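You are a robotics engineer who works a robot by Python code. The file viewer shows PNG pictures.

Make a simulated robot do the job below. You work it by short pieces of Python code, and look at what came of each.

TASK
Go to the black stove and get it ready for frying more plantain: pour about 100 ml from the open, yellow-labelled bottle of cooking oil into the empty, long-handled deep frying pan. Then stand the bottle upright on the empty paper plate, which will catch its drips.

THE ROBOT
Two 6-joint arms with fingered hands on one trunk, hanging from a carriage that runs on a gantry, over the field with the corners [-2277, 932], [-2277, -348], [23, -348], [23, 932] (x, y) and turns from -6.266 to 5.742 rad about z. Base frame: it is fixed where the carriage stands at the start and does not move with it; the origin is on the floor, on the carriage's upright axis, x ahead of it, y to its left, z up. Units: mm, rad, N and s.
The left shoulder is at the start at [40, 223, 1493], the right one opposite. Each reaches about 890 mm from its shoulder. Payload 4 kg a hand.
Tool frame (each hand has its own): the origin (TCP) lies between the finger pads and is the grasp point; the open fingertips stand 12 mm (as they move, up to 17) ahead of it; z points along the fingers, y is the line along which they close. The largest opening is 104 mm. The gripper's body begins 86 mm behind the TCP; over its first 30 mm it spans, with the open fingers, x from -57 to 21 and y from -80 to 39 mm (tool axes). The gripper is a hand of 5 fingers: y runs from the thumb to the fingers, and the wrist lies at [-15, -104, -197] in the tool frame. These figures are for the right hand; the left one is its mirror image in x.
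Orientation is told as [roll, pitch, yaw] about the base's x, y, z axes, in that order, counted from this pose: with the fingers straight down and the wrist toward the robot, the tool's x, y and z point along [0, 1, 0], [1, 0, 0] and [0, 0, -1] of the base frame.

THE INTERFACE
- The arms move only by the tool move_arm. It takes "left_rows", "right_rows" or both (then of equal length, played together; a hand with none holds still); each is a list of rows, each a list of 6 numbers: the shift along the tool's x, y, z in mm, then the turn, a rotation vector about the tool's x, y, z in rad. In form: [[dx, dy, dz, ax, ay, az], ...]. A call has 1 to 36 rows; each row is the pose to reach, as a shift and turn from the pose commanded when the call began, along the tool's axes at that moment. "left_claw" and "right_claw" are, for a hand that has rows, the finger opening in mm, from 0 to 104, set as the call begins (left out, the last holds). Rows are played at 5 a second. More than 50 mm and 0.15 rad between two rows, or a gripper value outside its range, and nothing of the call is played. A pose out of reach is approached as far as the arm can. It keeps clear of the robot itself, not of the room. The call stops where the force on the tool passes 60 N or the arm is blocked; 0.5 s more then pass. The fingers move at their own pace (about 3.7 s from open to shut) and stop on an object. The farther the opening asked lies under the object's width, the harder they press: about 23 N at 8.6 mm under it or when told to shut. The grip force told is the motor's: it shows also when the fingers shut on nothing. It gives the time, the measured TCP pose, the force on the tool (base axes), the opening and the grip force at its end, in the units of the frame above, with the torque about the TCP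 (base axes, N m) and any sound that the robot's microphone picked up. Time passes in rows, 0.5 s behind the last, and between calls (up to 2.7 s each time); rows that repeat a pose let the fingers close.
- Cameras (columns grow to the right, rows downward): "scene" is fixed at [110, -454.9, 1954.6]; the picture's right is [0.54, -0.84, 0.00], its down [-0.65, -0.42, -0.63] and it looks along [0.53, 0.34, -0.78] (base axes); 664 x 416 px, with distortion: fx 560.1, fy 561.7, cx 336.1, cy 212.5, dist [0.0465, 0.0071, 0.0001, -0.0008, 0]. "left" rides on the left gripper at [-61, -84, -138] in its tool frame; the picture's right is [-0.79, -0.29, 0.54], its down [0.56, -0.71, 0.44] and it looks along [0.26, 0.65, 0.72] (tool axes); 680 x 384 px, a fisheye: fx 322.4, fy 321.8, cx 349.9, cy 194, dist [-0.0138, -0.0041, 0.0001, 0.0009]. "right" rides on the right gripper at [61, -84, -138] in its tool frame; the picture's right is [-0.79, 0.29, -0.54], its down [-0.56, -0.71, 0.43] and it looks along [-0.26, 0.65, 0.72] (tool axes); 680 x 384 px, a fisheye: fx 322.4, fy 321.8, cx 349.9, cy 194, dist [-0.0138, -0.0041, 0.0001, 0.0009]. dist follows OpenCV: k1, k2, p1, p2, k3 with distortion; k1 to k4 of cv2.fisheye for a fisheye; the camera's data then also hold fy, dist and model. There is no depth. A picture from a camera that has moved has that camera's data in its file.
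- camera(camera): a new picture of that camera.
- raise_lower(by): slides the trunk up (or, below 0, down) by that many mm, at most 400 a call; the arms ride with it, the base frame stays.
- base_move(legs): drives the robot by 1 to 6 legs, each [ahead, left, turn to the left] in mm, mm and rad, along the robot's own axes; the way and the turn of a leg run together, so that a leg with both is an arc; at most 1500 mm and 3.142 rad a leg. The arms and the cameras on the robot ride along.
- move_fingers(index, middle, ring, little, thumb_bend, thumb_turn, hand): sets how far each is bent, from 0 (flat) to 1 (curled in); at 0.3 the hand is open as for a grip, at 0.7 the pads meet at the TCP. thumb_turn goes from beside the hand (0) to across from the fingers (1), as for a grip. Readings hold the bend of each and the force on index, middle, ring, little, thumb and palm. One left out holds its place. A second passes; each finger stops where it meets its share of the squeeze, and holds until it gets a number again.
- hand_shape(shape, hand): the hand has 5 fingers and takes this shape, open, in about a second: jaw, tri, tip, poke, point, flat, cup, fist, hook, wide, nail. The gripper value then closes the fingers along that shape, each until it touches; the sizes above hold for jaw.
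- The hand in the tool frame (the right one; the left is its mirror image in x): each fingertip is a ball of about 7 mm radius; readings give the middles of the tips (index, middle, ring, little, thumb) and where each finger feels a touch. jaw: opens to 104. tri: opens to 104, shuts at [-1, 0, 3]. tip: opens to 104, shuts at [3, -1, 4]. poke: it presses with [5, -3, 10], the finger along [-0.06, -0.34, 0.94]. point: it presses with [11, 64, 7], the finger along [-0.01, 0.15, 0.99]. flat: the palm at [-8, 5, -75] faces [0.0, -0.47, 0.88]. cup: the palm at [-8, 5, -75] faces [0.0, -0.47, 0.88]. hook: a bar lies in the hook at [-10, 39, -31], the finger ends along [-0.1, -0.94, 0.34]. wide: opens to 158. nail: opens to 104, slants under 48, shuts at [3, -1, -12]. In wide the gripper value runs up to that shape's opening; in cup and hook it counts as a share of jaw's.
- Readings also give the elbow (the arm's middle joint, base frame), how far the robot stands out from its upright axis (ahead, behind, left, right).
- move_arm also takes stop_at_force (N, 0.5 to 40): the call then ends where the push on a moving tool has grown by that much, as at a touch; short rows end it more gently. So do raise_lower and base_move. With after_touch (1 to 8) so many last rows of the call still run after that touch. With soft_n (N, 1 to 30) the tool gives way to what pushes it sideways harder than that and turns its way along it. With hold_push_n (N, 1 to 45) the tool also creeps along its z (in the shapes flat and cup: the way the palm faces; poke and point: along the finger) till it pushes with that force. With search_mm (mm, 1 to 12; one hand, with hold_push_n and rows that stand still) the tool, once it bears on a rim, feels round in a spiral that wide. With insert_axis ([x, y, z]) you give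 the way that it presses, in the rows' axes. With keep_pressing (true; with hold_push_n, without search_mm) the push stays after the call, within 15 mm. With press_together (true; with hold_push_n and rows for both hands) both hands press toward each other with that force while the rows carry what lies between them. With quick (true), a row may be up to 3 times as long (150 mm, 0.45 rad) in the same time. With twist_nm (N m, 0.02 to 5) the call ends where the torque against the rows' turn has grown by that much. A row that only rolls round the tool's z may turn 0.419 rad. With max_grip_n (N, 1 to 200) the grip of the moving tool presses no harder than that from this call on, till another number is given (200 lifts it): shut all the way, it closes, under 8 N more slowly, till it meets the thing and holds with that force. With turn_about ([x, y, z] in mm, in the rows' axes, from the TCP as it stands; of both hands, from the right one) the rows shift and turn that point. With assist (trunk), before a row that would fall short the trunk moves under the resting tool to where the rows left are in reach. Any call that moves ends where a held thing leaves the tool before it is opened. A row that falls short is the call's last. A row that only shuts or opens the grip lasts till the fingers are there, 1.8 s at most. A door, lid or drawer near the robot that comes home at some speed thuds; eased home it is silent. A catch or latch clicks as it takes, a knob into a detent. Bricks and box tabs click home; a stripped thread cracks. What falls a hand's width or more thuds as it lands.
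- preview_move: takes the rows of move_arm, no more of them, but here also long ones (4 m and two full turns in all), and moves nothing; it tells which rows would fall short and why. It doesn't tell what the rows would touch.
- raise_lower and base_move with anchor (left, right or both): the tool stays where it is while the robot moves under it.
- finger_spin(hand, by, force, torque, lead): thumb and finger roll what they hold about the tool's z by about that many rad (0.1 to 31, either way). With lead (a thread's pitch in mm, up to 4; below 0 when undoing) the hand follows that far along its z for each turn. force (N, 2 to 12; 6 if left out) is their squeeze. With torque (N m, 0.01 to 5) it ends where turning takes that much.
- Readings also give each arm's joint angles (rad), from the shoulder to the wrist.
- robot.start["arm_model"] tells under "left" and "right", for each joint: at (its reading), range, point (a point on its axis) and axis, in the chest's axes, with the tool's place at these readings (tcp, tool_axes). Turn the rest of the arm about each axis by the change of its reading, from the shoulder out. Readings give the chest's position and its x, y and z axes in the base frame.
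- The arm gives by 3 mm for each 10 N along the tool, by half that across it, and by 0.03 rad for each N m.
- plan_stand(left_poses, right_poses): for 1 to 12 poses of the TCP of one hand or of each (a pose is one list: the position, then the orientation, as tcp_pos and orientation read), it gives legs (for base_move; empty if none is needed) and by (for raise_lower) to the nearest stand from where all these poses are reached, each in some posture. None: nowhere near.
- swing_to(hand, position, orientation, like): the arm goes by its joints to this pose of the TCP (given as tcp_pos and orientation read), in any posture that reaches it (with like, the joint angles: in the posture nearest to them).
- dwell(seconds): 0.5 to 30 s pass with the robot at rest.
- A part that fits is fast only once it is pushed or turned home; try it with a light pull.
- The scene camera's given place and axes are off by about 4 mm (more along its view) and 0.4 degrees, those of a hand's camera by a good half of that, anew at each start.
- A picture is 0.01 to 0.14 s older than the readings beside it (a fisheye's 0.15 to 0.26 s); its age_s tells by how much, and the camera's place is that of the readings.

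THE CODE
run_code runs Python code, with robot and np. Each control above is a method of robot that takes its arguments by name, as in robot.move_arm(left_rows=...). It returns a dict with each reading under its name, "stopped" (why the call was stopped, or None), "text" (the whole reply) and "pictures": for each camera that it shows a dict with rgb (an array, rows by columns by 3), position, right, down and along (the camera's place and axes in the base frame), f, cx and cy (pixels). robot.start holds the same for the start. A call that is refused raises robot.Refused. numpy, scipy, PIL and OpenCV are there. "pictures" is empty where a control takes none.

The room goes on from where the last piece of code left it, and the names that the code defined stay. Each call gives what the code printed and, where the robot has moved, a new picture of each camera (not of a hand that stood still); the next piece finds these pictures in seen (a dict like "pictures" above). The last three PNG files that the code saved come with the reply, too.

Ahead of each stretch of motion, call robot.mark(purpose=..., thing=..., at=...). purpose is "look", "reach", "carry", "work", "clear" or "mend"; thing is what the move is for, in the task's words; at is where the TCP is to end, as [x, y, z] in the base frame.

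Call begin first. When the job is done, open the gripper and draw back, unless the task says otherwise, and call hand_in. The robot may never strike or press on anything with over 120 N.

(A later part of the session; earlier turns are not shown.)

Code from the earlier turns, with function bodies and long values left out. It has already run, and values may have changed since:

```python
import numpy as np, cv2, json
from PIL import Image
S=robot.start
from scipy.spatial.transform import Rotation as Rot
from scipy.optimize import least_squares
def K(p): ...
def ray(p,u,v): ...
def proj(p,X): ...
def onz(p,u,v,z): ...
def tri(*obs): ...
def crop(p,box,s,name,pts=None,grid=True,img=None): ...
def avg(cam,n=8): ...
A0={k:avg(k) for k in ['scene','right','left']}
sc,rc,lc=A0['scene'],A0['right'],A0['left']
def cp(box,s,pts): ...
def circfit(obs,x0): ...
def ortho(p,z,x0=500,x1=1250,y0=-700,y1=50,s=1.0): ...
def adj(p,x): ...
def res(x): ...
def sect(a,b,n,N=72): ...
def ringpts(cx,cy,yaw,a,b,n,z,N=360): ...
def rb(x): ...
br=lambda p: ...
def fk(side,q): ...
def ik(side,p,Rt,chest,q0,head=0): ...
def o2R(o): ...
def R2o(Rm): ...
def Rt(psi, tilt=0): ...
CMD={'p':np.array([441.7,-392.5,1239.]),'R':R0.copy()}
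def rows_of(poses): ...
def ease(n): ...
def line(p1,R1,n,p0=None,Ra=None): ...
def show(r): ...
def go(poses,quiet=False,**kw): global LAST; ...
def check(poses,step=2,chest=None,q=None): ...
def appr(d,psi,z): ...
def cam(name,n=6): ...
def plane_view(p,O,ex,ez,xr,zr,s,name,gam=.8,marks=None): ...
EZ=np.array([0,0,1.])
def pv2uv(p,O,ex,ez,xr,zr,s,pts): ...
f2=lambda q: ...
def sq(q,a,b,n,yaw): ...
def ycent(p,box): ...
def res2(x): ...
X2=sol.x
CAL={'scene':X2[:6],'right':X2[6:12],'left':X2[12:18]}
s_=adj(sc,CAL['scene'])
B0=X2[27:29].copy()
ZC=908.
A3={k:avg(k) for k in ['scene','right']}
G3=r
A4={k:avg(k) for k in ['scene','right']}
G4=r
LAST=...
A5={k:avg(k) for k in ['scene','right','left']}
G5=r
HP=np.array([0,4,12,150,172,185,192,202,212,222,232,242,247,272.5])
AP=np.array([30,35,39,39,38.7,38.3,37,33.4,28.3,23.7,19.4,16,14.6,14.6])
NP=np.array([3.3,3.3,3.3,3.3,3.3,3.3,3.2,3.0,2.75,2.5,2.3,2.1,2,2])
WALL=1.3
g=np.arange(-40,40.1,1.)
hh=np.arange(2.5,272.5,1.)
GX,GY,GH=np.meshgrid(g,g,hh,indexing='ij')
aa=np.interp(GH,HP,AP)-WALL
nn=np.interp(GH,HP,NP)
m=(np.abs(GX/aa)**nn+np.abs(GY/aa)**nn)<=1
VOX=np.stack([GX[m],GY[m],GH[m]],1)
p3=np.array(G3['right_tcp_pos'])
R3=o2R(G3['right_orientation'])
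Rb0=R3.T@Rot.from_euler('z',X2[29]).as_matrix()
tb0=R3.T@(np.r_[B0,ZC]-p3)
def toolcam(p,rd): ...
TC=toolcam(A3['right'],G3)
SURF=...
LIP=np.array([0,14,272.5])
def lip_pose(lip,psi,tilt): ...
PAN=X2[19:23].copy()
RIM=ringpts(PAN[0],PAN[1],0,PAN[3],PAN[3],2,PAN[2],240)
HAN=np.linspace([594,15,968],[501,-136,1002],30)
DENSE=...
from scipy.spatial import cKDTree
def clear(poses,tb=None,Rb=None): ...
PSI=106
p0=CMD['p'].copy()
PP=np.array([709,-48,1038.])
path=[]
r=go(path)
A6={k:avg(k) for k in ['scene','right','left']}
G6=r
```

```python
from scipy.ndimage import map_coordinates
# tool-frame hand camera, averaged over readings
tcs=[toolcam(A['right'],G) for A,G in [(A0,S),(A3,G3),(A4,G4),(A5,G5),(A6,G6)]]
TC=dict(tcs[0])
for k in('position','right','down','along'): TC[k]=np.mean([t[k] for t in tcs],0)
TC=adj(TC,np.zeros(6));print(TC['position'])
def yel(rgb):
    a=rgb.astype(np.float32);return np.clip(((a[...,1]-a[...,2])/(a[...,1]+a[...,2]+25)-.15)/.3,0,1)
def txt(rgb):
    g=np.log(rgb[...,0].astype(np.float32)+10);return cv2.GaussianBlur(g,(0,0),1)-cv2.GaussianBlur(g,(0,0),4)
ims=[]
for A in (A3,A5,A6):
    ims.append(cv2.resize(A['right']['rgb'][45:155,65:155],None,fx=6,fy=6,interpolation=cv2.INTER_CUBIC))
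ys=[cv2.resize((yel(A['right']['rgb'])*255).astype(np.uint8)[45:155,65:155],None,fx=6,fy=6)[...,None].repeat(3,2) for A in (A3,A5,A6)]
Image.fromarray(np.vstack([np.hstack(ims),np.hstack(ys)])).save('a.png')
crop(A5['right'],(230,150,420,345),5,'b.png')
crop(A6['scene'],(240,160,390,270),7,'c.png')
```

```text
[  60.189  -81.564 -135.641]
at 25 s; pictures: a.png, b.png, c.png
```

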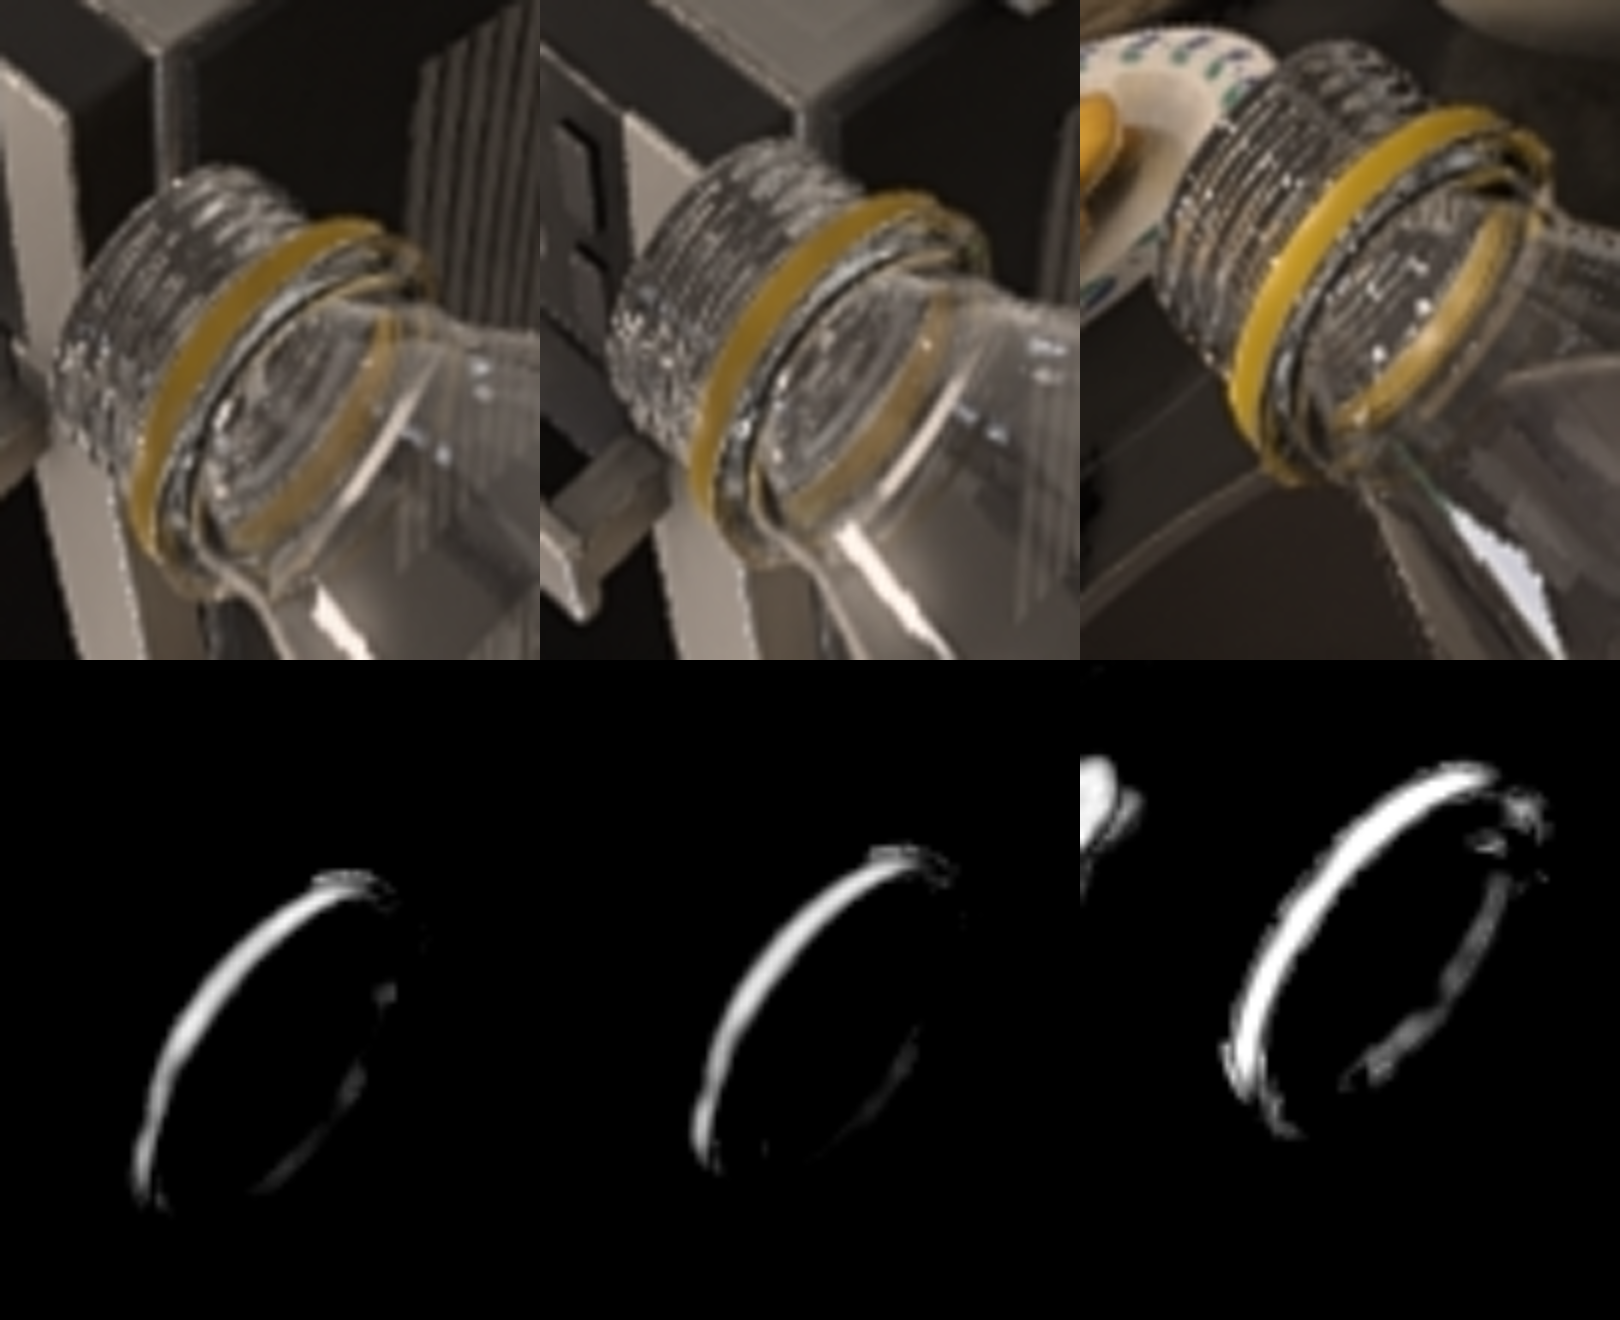

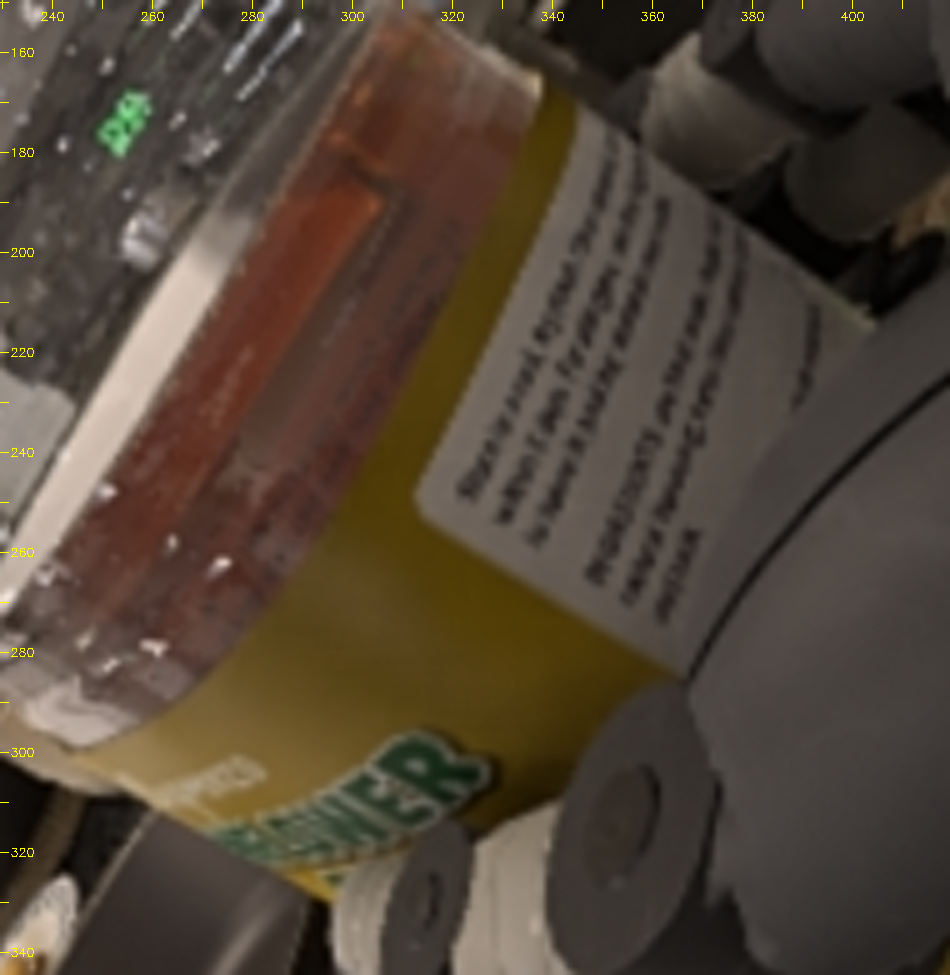

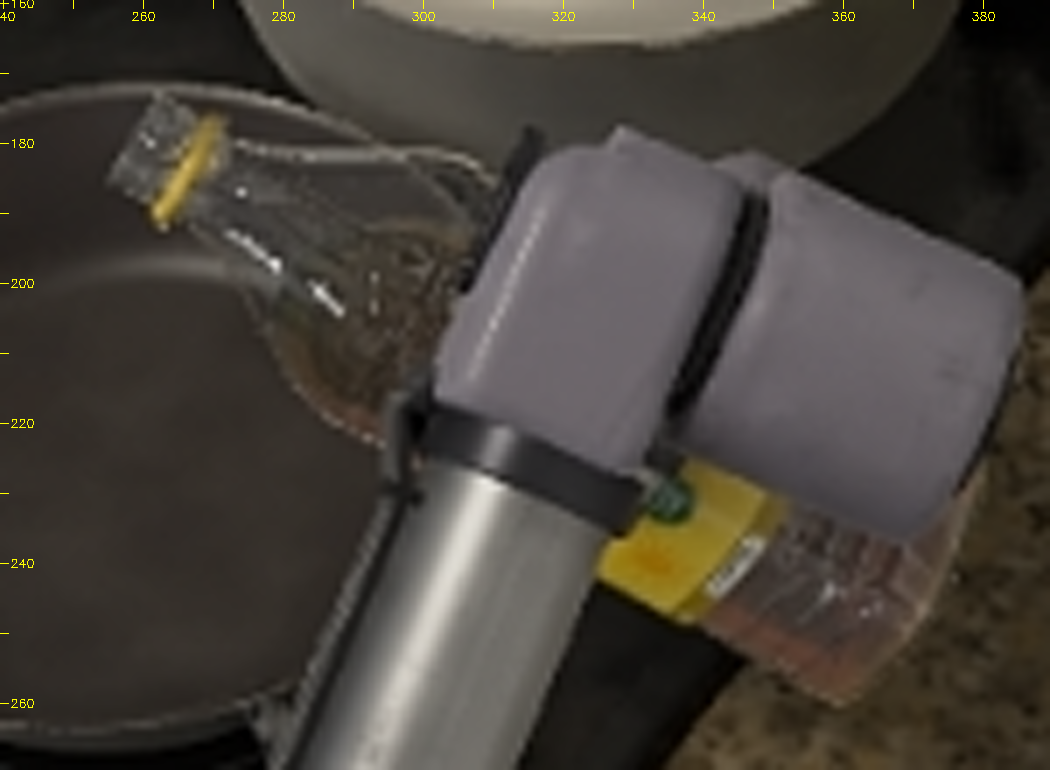

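```python
def rays_b(p,uv,tb,Rb):
    n=cv2.fisheye.undistortPoints(np.array(uv,float).reshape(-1,1,2),K(p),np.array(p['dist'],float))[:,0]
    d=n[:,:1]*p['right']+n[:,1:]*p['down']+p['along'];d/=np.linalg.norm(d,axis=1)[:,None]
    return Rb.T@(p['position']-tb),d@Rb
tb1=tb0+Rb0@np.array([-1.1,.6,0])
def hit(uv,tb,Rb,a=39.5):
    o,d=rays_b(TC,uv,tb,Rb);t=np.arange(90,230,.25);P=o+d[:,None]*t[None,:,None]
    ins=(np.abs(P[...,0]/a)**3.3+np.abs(P[...,1]/a)**3.3)<=1;ok=ins.any(1)
    return P[np.arange(len(d)),ins.argmax(1)],ok
def polypix(poly):
    m=np.zeros((384,680),np.uint8);cv2.fillPoly(m,[np.array(poly,np.int32)],1);y,x=np.nonzero(m);return np.c_[x,y]
uvA=polypix([(338,187),(376,210),(372,240),(358,270),(345,280),(305,255)]);uvB=polypix([(280,314),(285,303),(315,294),(326,306),(322,316),(295,324)])
PA,ok=hit(uvA,tb1,Rb0);uvA,PA=uvA[ok],PA[ok];PB,ok=hit(uvB,tb1,Rb0);uvB,PB=uvB[ok],PB[ok]
y3=yel(A3['right']['rgb']);m=np.zeros_like(y3,np.uint8);m[70:145,80:132]=y3[70:145,80:132]>.5;m=cv2.dilate(m,np.ones((9,9),np.uint8));yy,xx=np.nonzero(m);uvR=np.c_[xx,yy]
o,d=rays_b(TC,uvR,tb1,Rb0);PR=o+d*((254.5-o[2])/d[:,2])[:,None]
nz=lambda v:(v-v.mean())/v.std()
def feats(rgb,sg): return cv2.GaussianBlur(txt(rgb),(0,0),sg),cv2.GaussianBlur(yel(rgb),(0,0),sg+1)
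samp=lambda I,uv:map_coordinates(I.astype(float),[uv[:,1],uv[:,0]],order=1,mode='nearest')
def bpose(x):
    D=Rot.from_rotvec(np.radians(x[3:])).as_matrix();return D@tb1+x[:3],D@Rb0
def track(rgb,x0):
    x=np.array(x0,float)
    for sg in (3,1.5,.5):
        t0,y0=feats(A3['right']['rgb'],sg);t1,y1=feats(rgb,sg);ref=[nz(samp(t0,uvA)),nz(samp(t0,uvB)),nz(samp(y0,uvR))]
        def f(x):
            tb,Rb=bpose(x)
            return np.concatenate([(nz(samp(I,proj(TC,P@Rb.T+tb)))-rf)*w for I,P,rf,w in zip((t1,t1,y1),(PA,PB,PR),ref,(1,1.5,2.5))])
        s=least_squares(lambda y:f(y-100),x+100,diff_step=2e-4,max_nfev=25);x=s.x-100
    return x,np.std(s.fun)
def state(x,rd):
    tb,Rb=bpose(x);Rm=o2R(rd['right_orientation']);ax=Rm@Rb[:,2]
    Rj=fk('right',rd['right_joint angles'])[1]
    return dict(tilt=round(np.degrees(np.arccos(ax[2])),2),tiltfk=round(np.degrees(np.arccos((Rj@Rb[:,2])[2])),2),lip=(np.array(rd['right_tcp_pos'])+Rm@(tb+Rb@LIP)).round())
import time
x=np.zeros(6);XS={}
for nm,A,G in [('4',A4,G4),('5',A5,G5),('6',A6,G6)]:
    t=time.time()
    if nm=='6': x=x+[0,0,0,0,2,1]
    x,e=track(A['right']['rgb'],x);XS[nm]=x;print(nm,x,e,state(x,G),time.time()-t)
XB=x
```

```text
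4 [ 0.334  1.826  0.941 -1.09   0.531 -0.255] 0.34191568170864145 {'tilt': np.float64(0.8), 'tiltfk': np.float64(0.71), 'lip': array([ 692., -244., 1181.])} 0.2809469699859619
5 [-0.242  2.791  0.602 -1.456  1.112 -0.28 ] 0.3690022516023082 {'tilt': np.float64(1.16), 'tiltfk': np.float64(1.08), 'lip': array([ 696., -237., 1227.])} 0.24838709831237793
6 [ 0.001  3.396  0.813 -2.02   4.581  0.039] 0.5379082814838485 {'tilt': np.float64(63.66), 'tiltfk': np.float64(63.73), 'lip': array([ 668.,  111., 1093.])} 0.28210020065307617
at 25 s; pictures: none, as the robot has not moved
```

```python
robot.mark(purpose='work',thing='pour about 100 ml of oil into the deep frying pan',at=PP.tolist())
LOG=[]
def wait(T,trk=True):
    global LAST,XB
    r=robot.dwell(seconds=T);LAST=r
    if trk: XB,e=track(avg('right',3)['rgb'],XB)
    st=state(XB,r);LOG.append((r['time_s'],T,r['right_mean force'],st))
    print(r['time_s'],T,'F',r['right_mean force'],'M',r['right_torque'],XB.round(2),float(st['tilt']),float(st['tiltfk']),st['lip'],r['right_finger forces'],r['stopped'],[l for l in r['text'].split('\n') if 'sound' in l or 'hear' in l])
    return r
x_=XB.copy();r=wait(2)
if abs(XB[4]-x_[4])<.4: r=wait(8)
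```

```text
26.9 2 F [0.03, 0.14, -7.23] M [0.07, 0.04, 0.01] [-0.77  3.39  1.2  -1.57  7.26 -0.62] 60.99 60.97 [ 667.  107. 1100.] [10.9, 6.0, 2.8, 1.0, 20.7, 0.0] None []
at 27 s; pictures: scene
```

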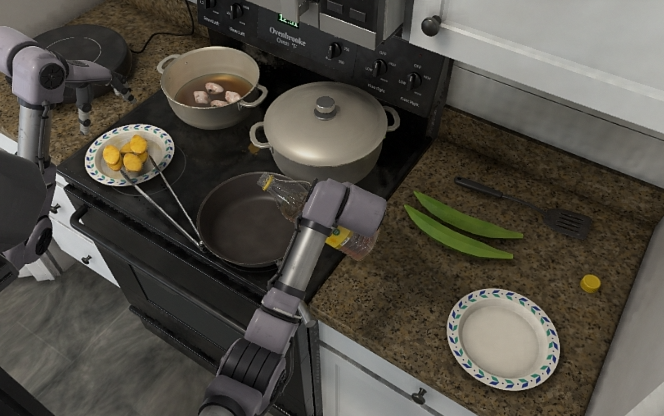

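```python
show(r)
A7={k:avg(k) for k in ['scene','right','left']};G7=r
V0=748.
def level(up,V): return np.partition(VOX@up,int(V*1000))[int(V*1000)]
for t in (0,20,30,40,50,56,62,68,74,78,80):
    up=np.array([0,-np.sin(np.radians(t)),np.cos(np.radians(t))]);c=VOX[VOX@up<=level(up,V0)].mean(0);c=(c*.69+np.array([0,0,125])*.045)/.735
    print(t,c.round(1),'arm',round((c[2]-103.5)*np.sin(np.radians(t))+(c[1]+6)*np.cos(np.radians(t)),1))
def waterline(x,rd,V):
    tb,Rb=bpose(x);Rm=o2R(rd['right_orientation']);up=(Rm@Rb).T@EZ;L=level(up,V);out=[]
    for h in np.arange(136,272,1.):
        a=np.interp(h,HP,AP)-WALL;q=np.c_[sect(a,a,np.interp(h,HP,NP),720),np.full(720,h)];f=q@up-L
        out+=list(q[np.nonzero(f*np.roll(f,1)<0)[0]])
    return np.array(out)@Rb.T+tb
wl=waterline(XB,r,V0)
crop(A7['right'],(60,20,420,340),4,'a.png',pts=proj(TC,wl[::3]),img=br(A7['right']),grid=False)
Rm=o2R(r['right_orientation']);tb,Rb=bpose(XB)
crop(A7['scene'],(240,160,390,270),7,'c.png',pts=proj(s_,np.vstack([wl[::3],(SURF@Rb.T+tb)[np.isin(SURF[:,2],[0,55.4,272.5])]])@Rm.T+r['right_tcp_pos']),img=br(A7['scene']))
```

```text
t 26.9 stopped None
   right_tcp_pos: [709.0, -46.7, 1040.1]
   right_orientation: [0.384, 0.002, 0.278]
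   right_wrist_force: [-0.6, 0.7, -7.5]
   right_mean force: [0.03, 0.14, -7.23]
   right_torque: [0.07, 0.04, 0.01]
   right_gripper_width: 68.8
   right_gripper_force: 23.2
   right_shape: jaw
   right_bend: [0.42, 0.42, 0.42, 0.45, 0.47, 0.99]
   right_finger forces: [10.9, 6.0, 2.8, 1.0, 20.7, 0.0]
   right_fingertips: [[9.9, 44.6, 4.4], [-10.5, 43.6, 4.2], [-29.2, 43.3, -0.1], [-50.6, 38.4, -12.0], [0.2, -41.5, 3.1]]
   right_touch: [[10.3, 39.3, 5.1], [-9.7, 39.2, 4.7], [-29.7, 37.8, 0.1], [-51.1, 36.0, -7.6], [0.1, -36.7, 4.2]]
   right_joint angles: [0.976, -0.234, 0.0, 1.107, 0.255, -1.464, 0.058]
   right_elbow: [334.3, -142.7, 1109.1]
   robot x, y, heading: [-0.3, -3.1, 0.0]
   stands out: [786.0, 94.0, 487.0, 290.0]
   chest position: [-0.4, -0.2, 1272.4]
0 [ 0.   0.  79.6] arm 6.0
20 [ 0.   1.  79.8] arm -1.6
30 [ 0.   1.5 80. ] arm -5.2
40 [ 0.   2.2 80.5] arm -8.5
50 [ 0.   3.1 81.4] arm -11.1
56 [ 0.   3.7 82.3] arm -12.1
62 [ 0.   4.5 83.6] arm -12.6
68 [ 0.   5.5 85.7] arm -12.2
74 [ 0.   6.7 89.4] arm -10.1
78 [ 0.   7.8 93.6] arm -6.8
80 [ 0.   8.3 96.4] arm -4.5
at 27 s; pictures: a.png, c.png
```

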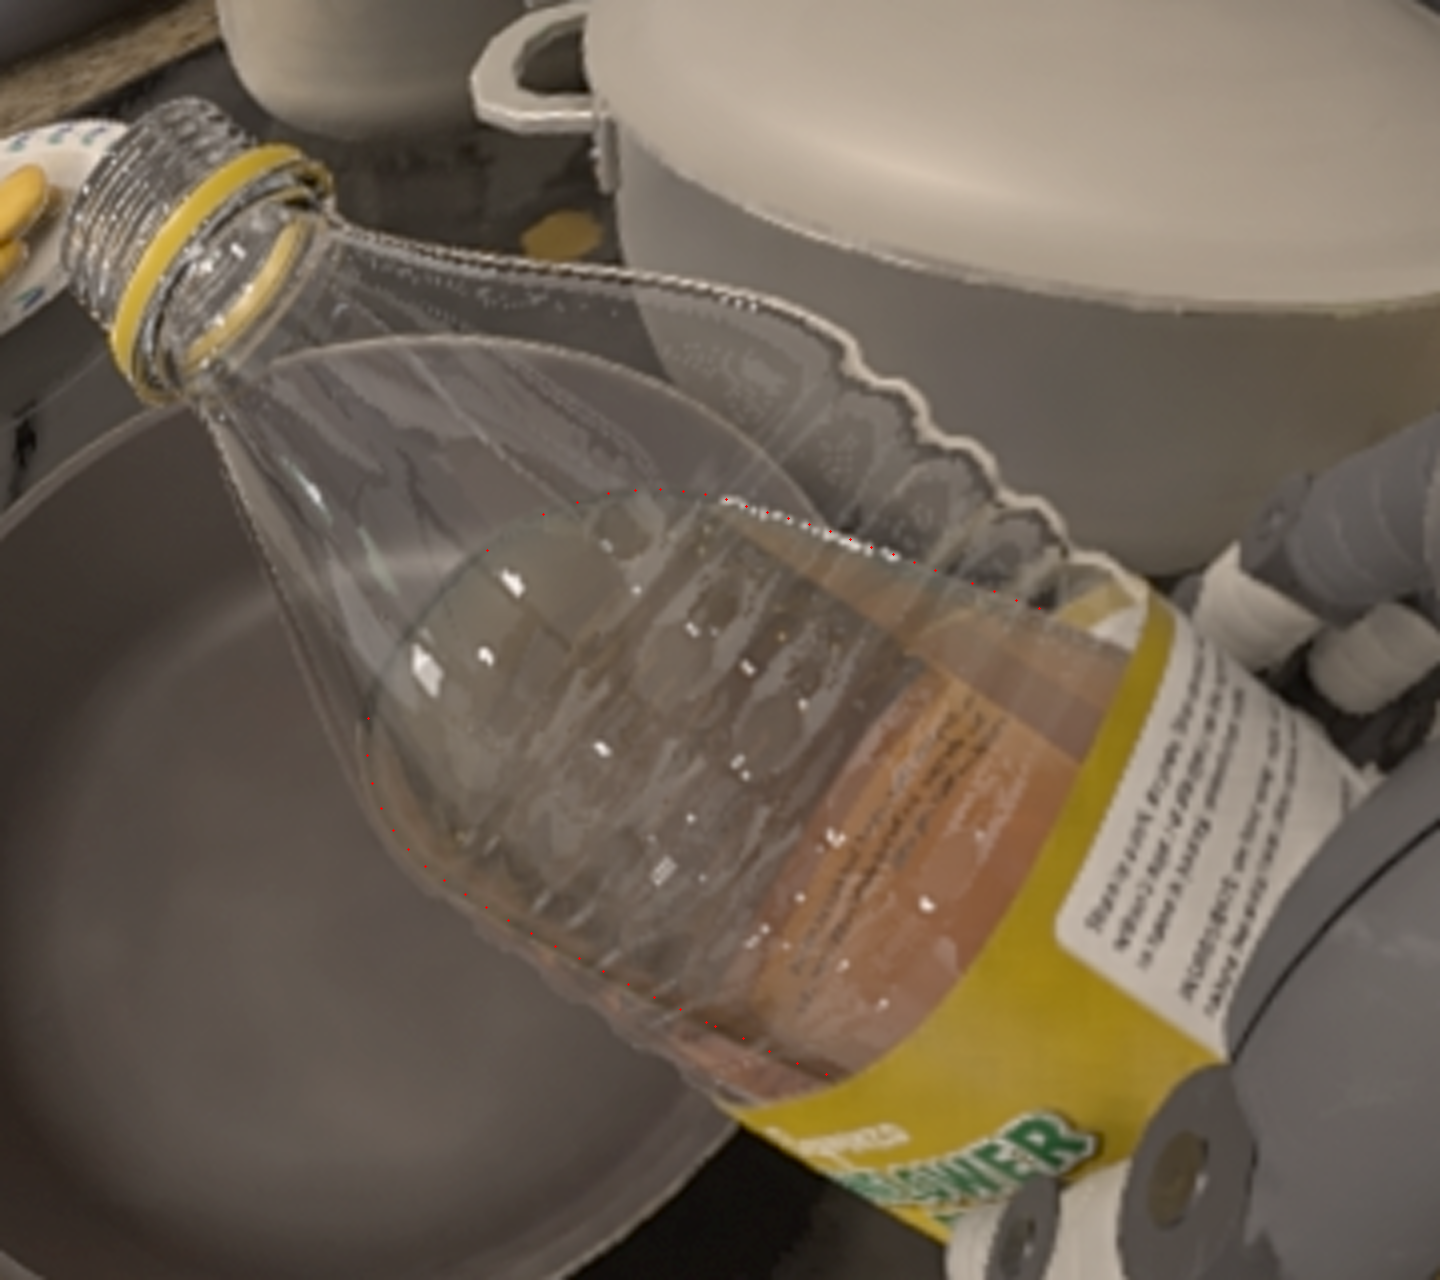

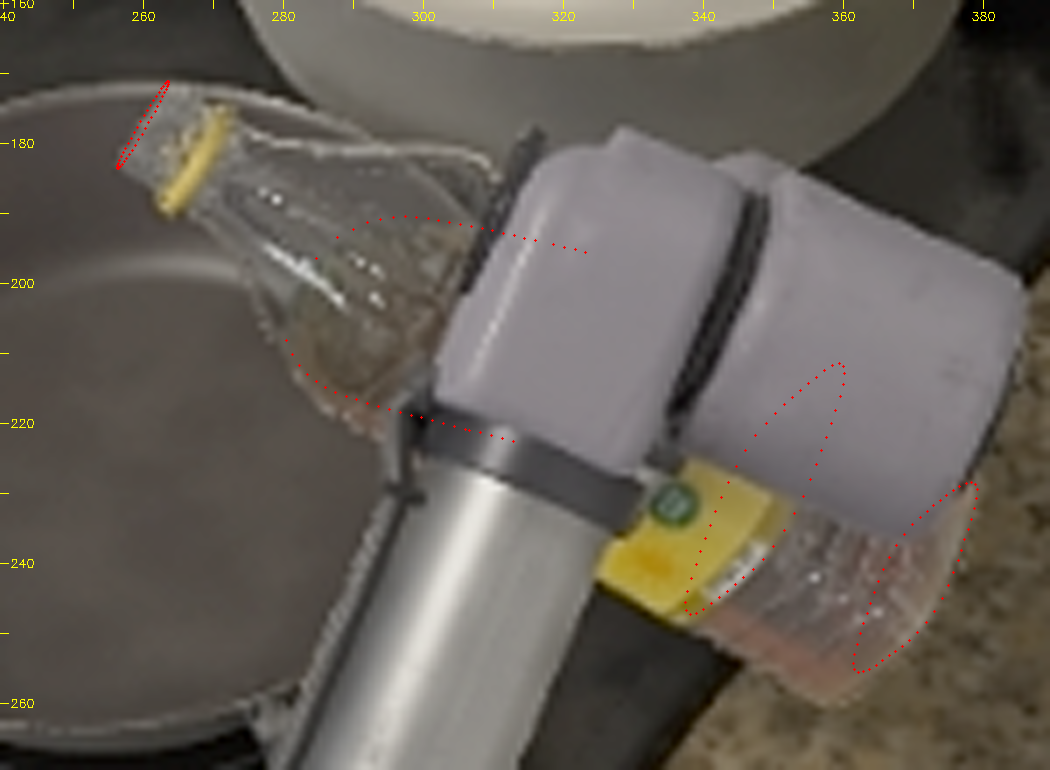

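```python
PSI=112;PP=np.array([726,-45,1036.])
tb,Rb=bpose(XB+[0,0,0,0,1.5,0])
tst=[(PP,Rt(PSI,t)) for t in (84,88,92,96)]
print(clear(tst,tb,Rb));check(tst,1);print([ (p+Rm@(tb+Rb@LIP)).round() for p,Rm in tst])
path=line(PP,Rt(PSI,84),9);print(clear(path,tb,Rb).T)
robot.mark(purpose='work',thing='pour about 100 ml of oil into the deep frying pan',at=PP.tolist())
def look(r,V=None,n=6):
    global XB,AA
    AA={k:avg(k,n) for k in ['scene','right','left']}
    XB,e=track(AA['right']['rgb'],XB);st=state(XB,r);print('t',r['time_s'],XB.round(2),round(e,2),float(st['tilt']),float(st['tiltfk']),st['lip'])
    crop(AA['right'],(10,10,370,340),4,'a.png',pts=proj(TC,waterline(XB,r,V0 if V is None else V)[::3]),img=br(AA['right']),grid=False)
    crop(AA['left'],(500,0,680,230),4,'c.png',img=br(AA['left']))
r=go(path);TILT=84
look(r);A8=AA;G8=r
```

```text
[[21. 75. 52.]
 [18. 72. 58.]
 [15. 69. 64.]
 [12. 67. 70.]]
0 [ 726.  -45. 1036.] [ 1.05 -0.31  0.    0.94  0.03 -1.39 -0.13] 0.0 elb [ 340. -120. 1137.] wr [ 642. -117. 1231.]
1 [ 726.  -45. 1036.] [ 1.05 -0.33  0.    0.95 -0.05 -1.38 -0.14] 0.0 elb [ 336. -111. 1136.] wr [ 637. -104. 1233.]
2 [ 726.  -45. 1036.] [ 1.04 -0.36  0.    0.95 -0.13 -1.36 -0.16] 0.0 elb [ 333. -103. 1134.] wr [ 632.  -92. 1234.]
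3 [ 726.  -45. 1036.] [ 1.03 -0.38  0.    0.95 -0.21 -1.34 -0.18] 0.0 elb [ 328.  -95. 1133.] wr [ 627.  -79. 1234.]
[array([ 664.,  112., 1054.]), array([ 663.,  113., 1042.]), array([ 663.,  113., 1030.]), array([ 664.,  112., 1018.])]
[[27. 27. 26. 25. 24. 23. 22. 21. 21.]
 [79. 79. 79. 78. 77. 77. 76. 75. 75.]
 [36. 37. 40. 42. 45. 48. 50. 52. 52.]]
t 29.0 stopped None
   right_tcp_pos: [726.2, -45.1, 1036.3]
   right_orientation: [0.106, 0.003, 0.387]
   right_wrist_force: [1.2, -0.2, -6.2]
   right_torque: [0.03, -0.01, 0.02]
   right_gripper_width: 68.4
   right_gripper_force: 22.1
   right_shape: jaw
   right_bend: [0.42, 0.42, 0.42, 0.45, 0.47, 0.99]
   right_finger forces: [12.7, 6.1, 2.8, 0.9, 22.5, 0.0]
   right_fingertips: [[9.9, 44.6, 4.4], [-10.5, 43.6, 4.2], [-29.2, 43.3, -0.1], [-50.8, 38.9, -11.7], [1.3, -42.2, 2.5]]
   right_touch: [[9.9, 40.1, 4.4], [-10.4, 39.0, 4.1], [-29.1, 38.1, 0.9], [-51.6, 36.8, -8.1], [1.6, -37.0, 4.3]]
   right_joint angles: [1.058, -0.304, 0.0, 0.937, 0.038, -1.389, -0.126]
   right_elbow: [343.6, -116.8, 1137.6]
   right joints allow a turn about the tool's z of: [0.524, -0.524]
   robot x, y, heading: [-0.3, -3.1, 0.0]
   stands out: [802.0, 94.0, 487.0, 293.0]
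   chest position: [-0.4, -0.2, 1272.3]
t 29.0 [-0.33  3.6   1.41 -1.73  6.73 -0.26] 0.68 77.44 77.4 [ 664.  113. 1048.]
at 30 s; pictures: scene, right, a.png, c.png
```

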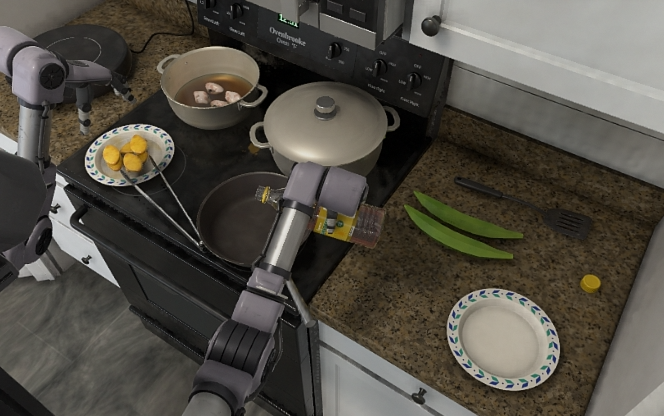

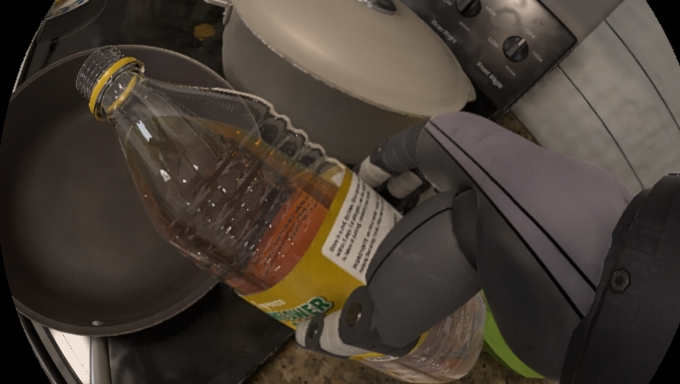

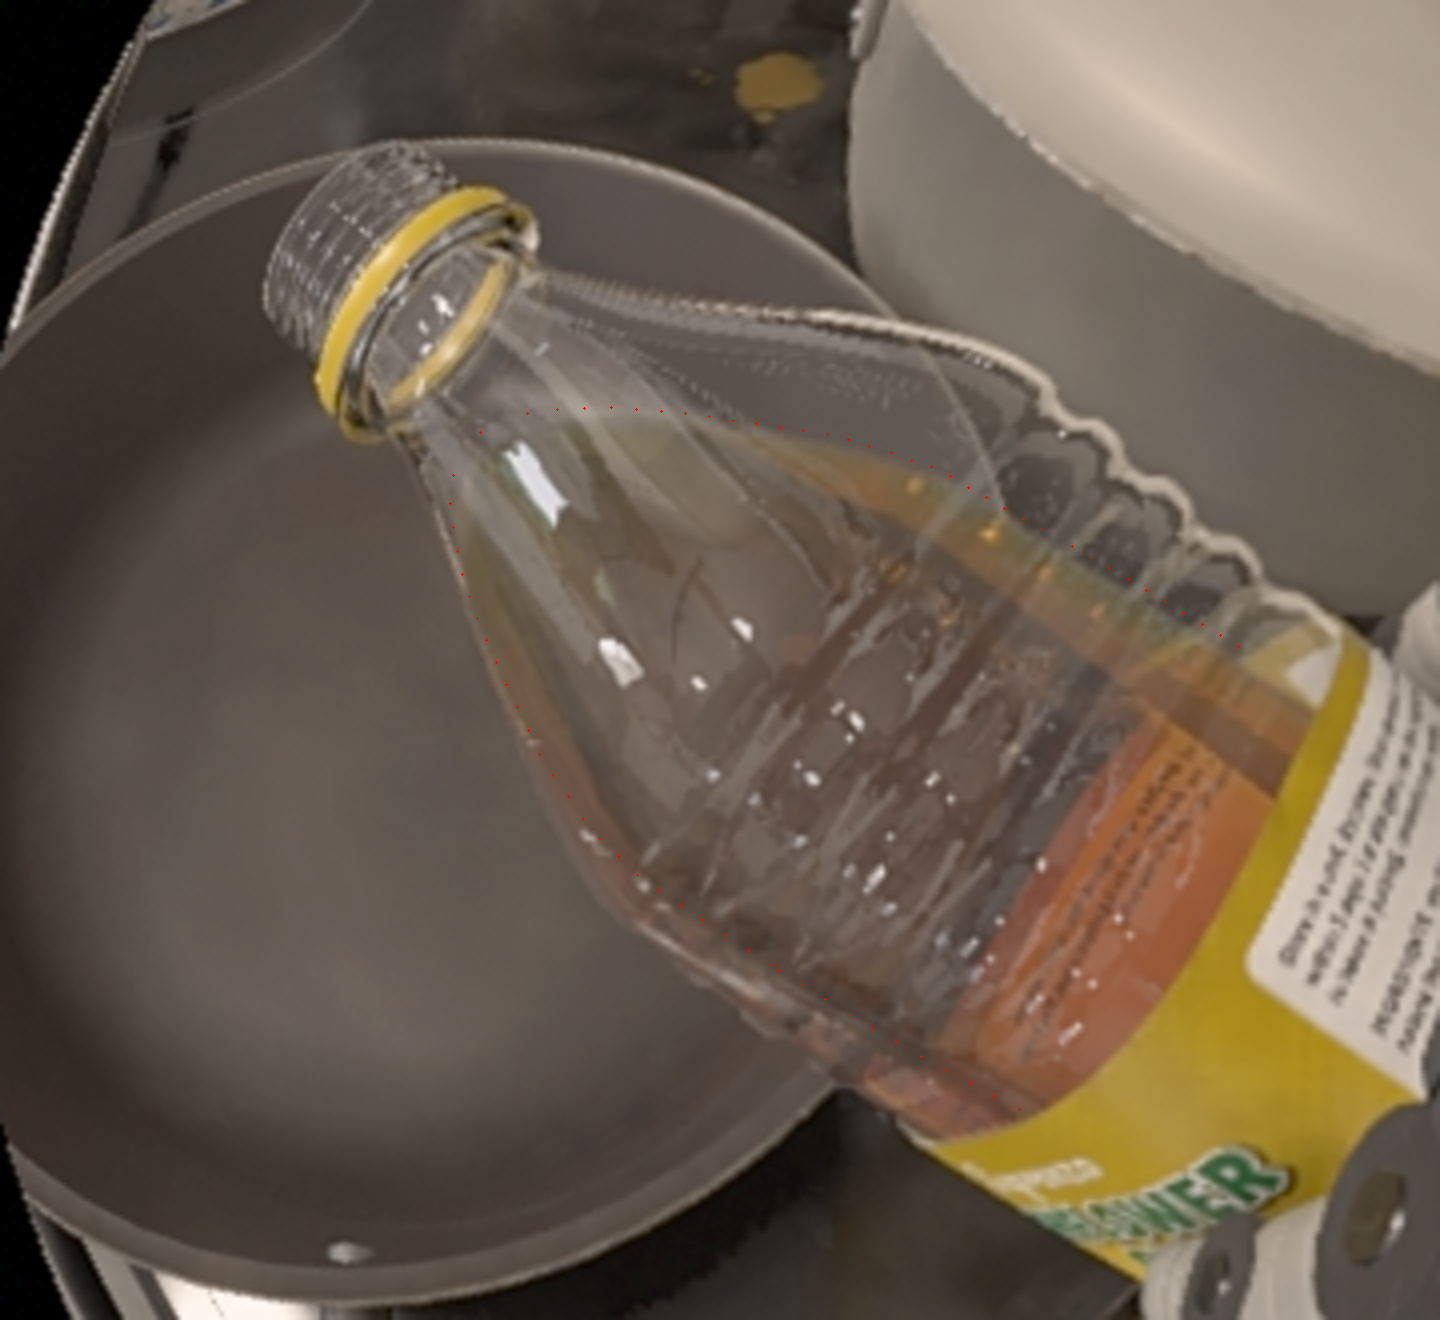

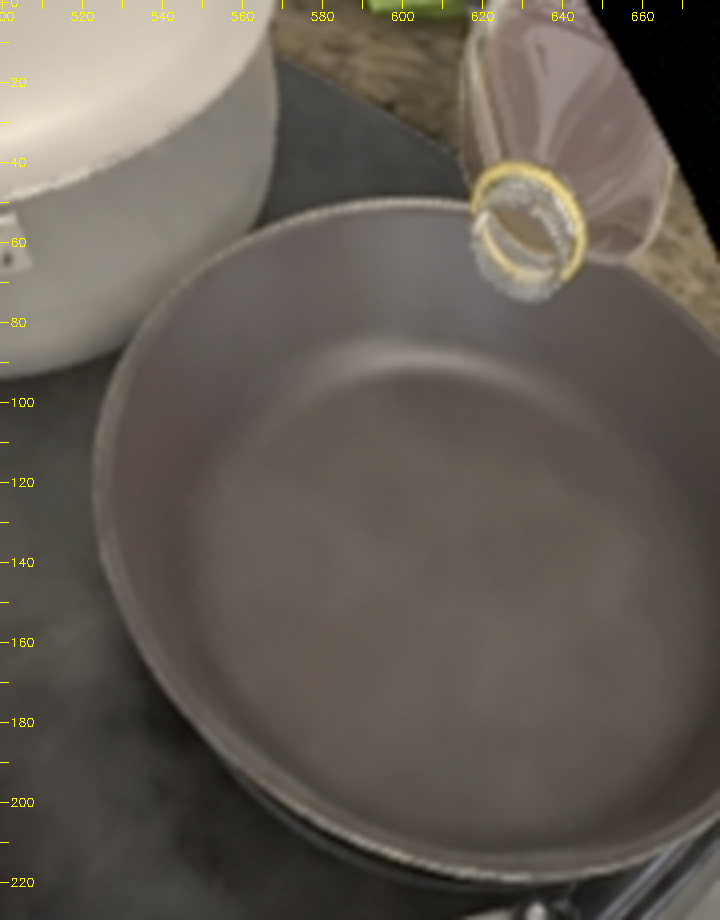

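```python
XB,e=track(avg('right',4)['rgb'],XB);print(XB)
x_=XB.copy();r=wait(2)
if abs(XB[4]-x_[4])<.4:
    x_=XB.copy();r=wait(3)
    if abs(XB[4]-x_[4])<.4: r=wait(5)
look(r);A9=AA;G9=r
crop(AA['scene'],(240,160,400,270),7,'b.png',img=br(AA['scene']))
```

```text
[-0.327  3.681  1.361 -1.903  6.654 -0.348]
32.0 2 F [0.21, -0.01, -7.18] M [0.04, 0.03, -0.01] [-0.33  3.57  1.42 -1.69  6.72 -0.24] 77.34 77.4 [ 665.  114. 1049.] [12.7, 6.0, 2.8, 0.9, 22.4, 0.0] None []
35.0 3 F [0.15, -0.05, -7.19] M [0.03, 0.02, 0.0] [-0.33  3.6   1.45 -1.71  6.74 -0.26] 77.32 77.39 [ 665.  114. 1049.] [12.6, 6.0, 2.8, 1.0, 22.5, 0.0] None []
40.0 5 F [-0.13, 0.12, -7.21] M [0.04, 0.01, 0.0] [-0.33  3.56  1.42 -1.66  6.73 -0.24] 77.33 77.4 [ 665.  114. 1049.] [12.6, 6.1, 2.8, 0.8, 22.5, 0.0] None []
t 40.0 [-0.33  3.56  1.42 -1.66  6.72 -0.24] 0.68 77.34 77.4 [ 665.  114. 1049.]
at 40 s; pictures: scene, a.png, c.png, b.png
```

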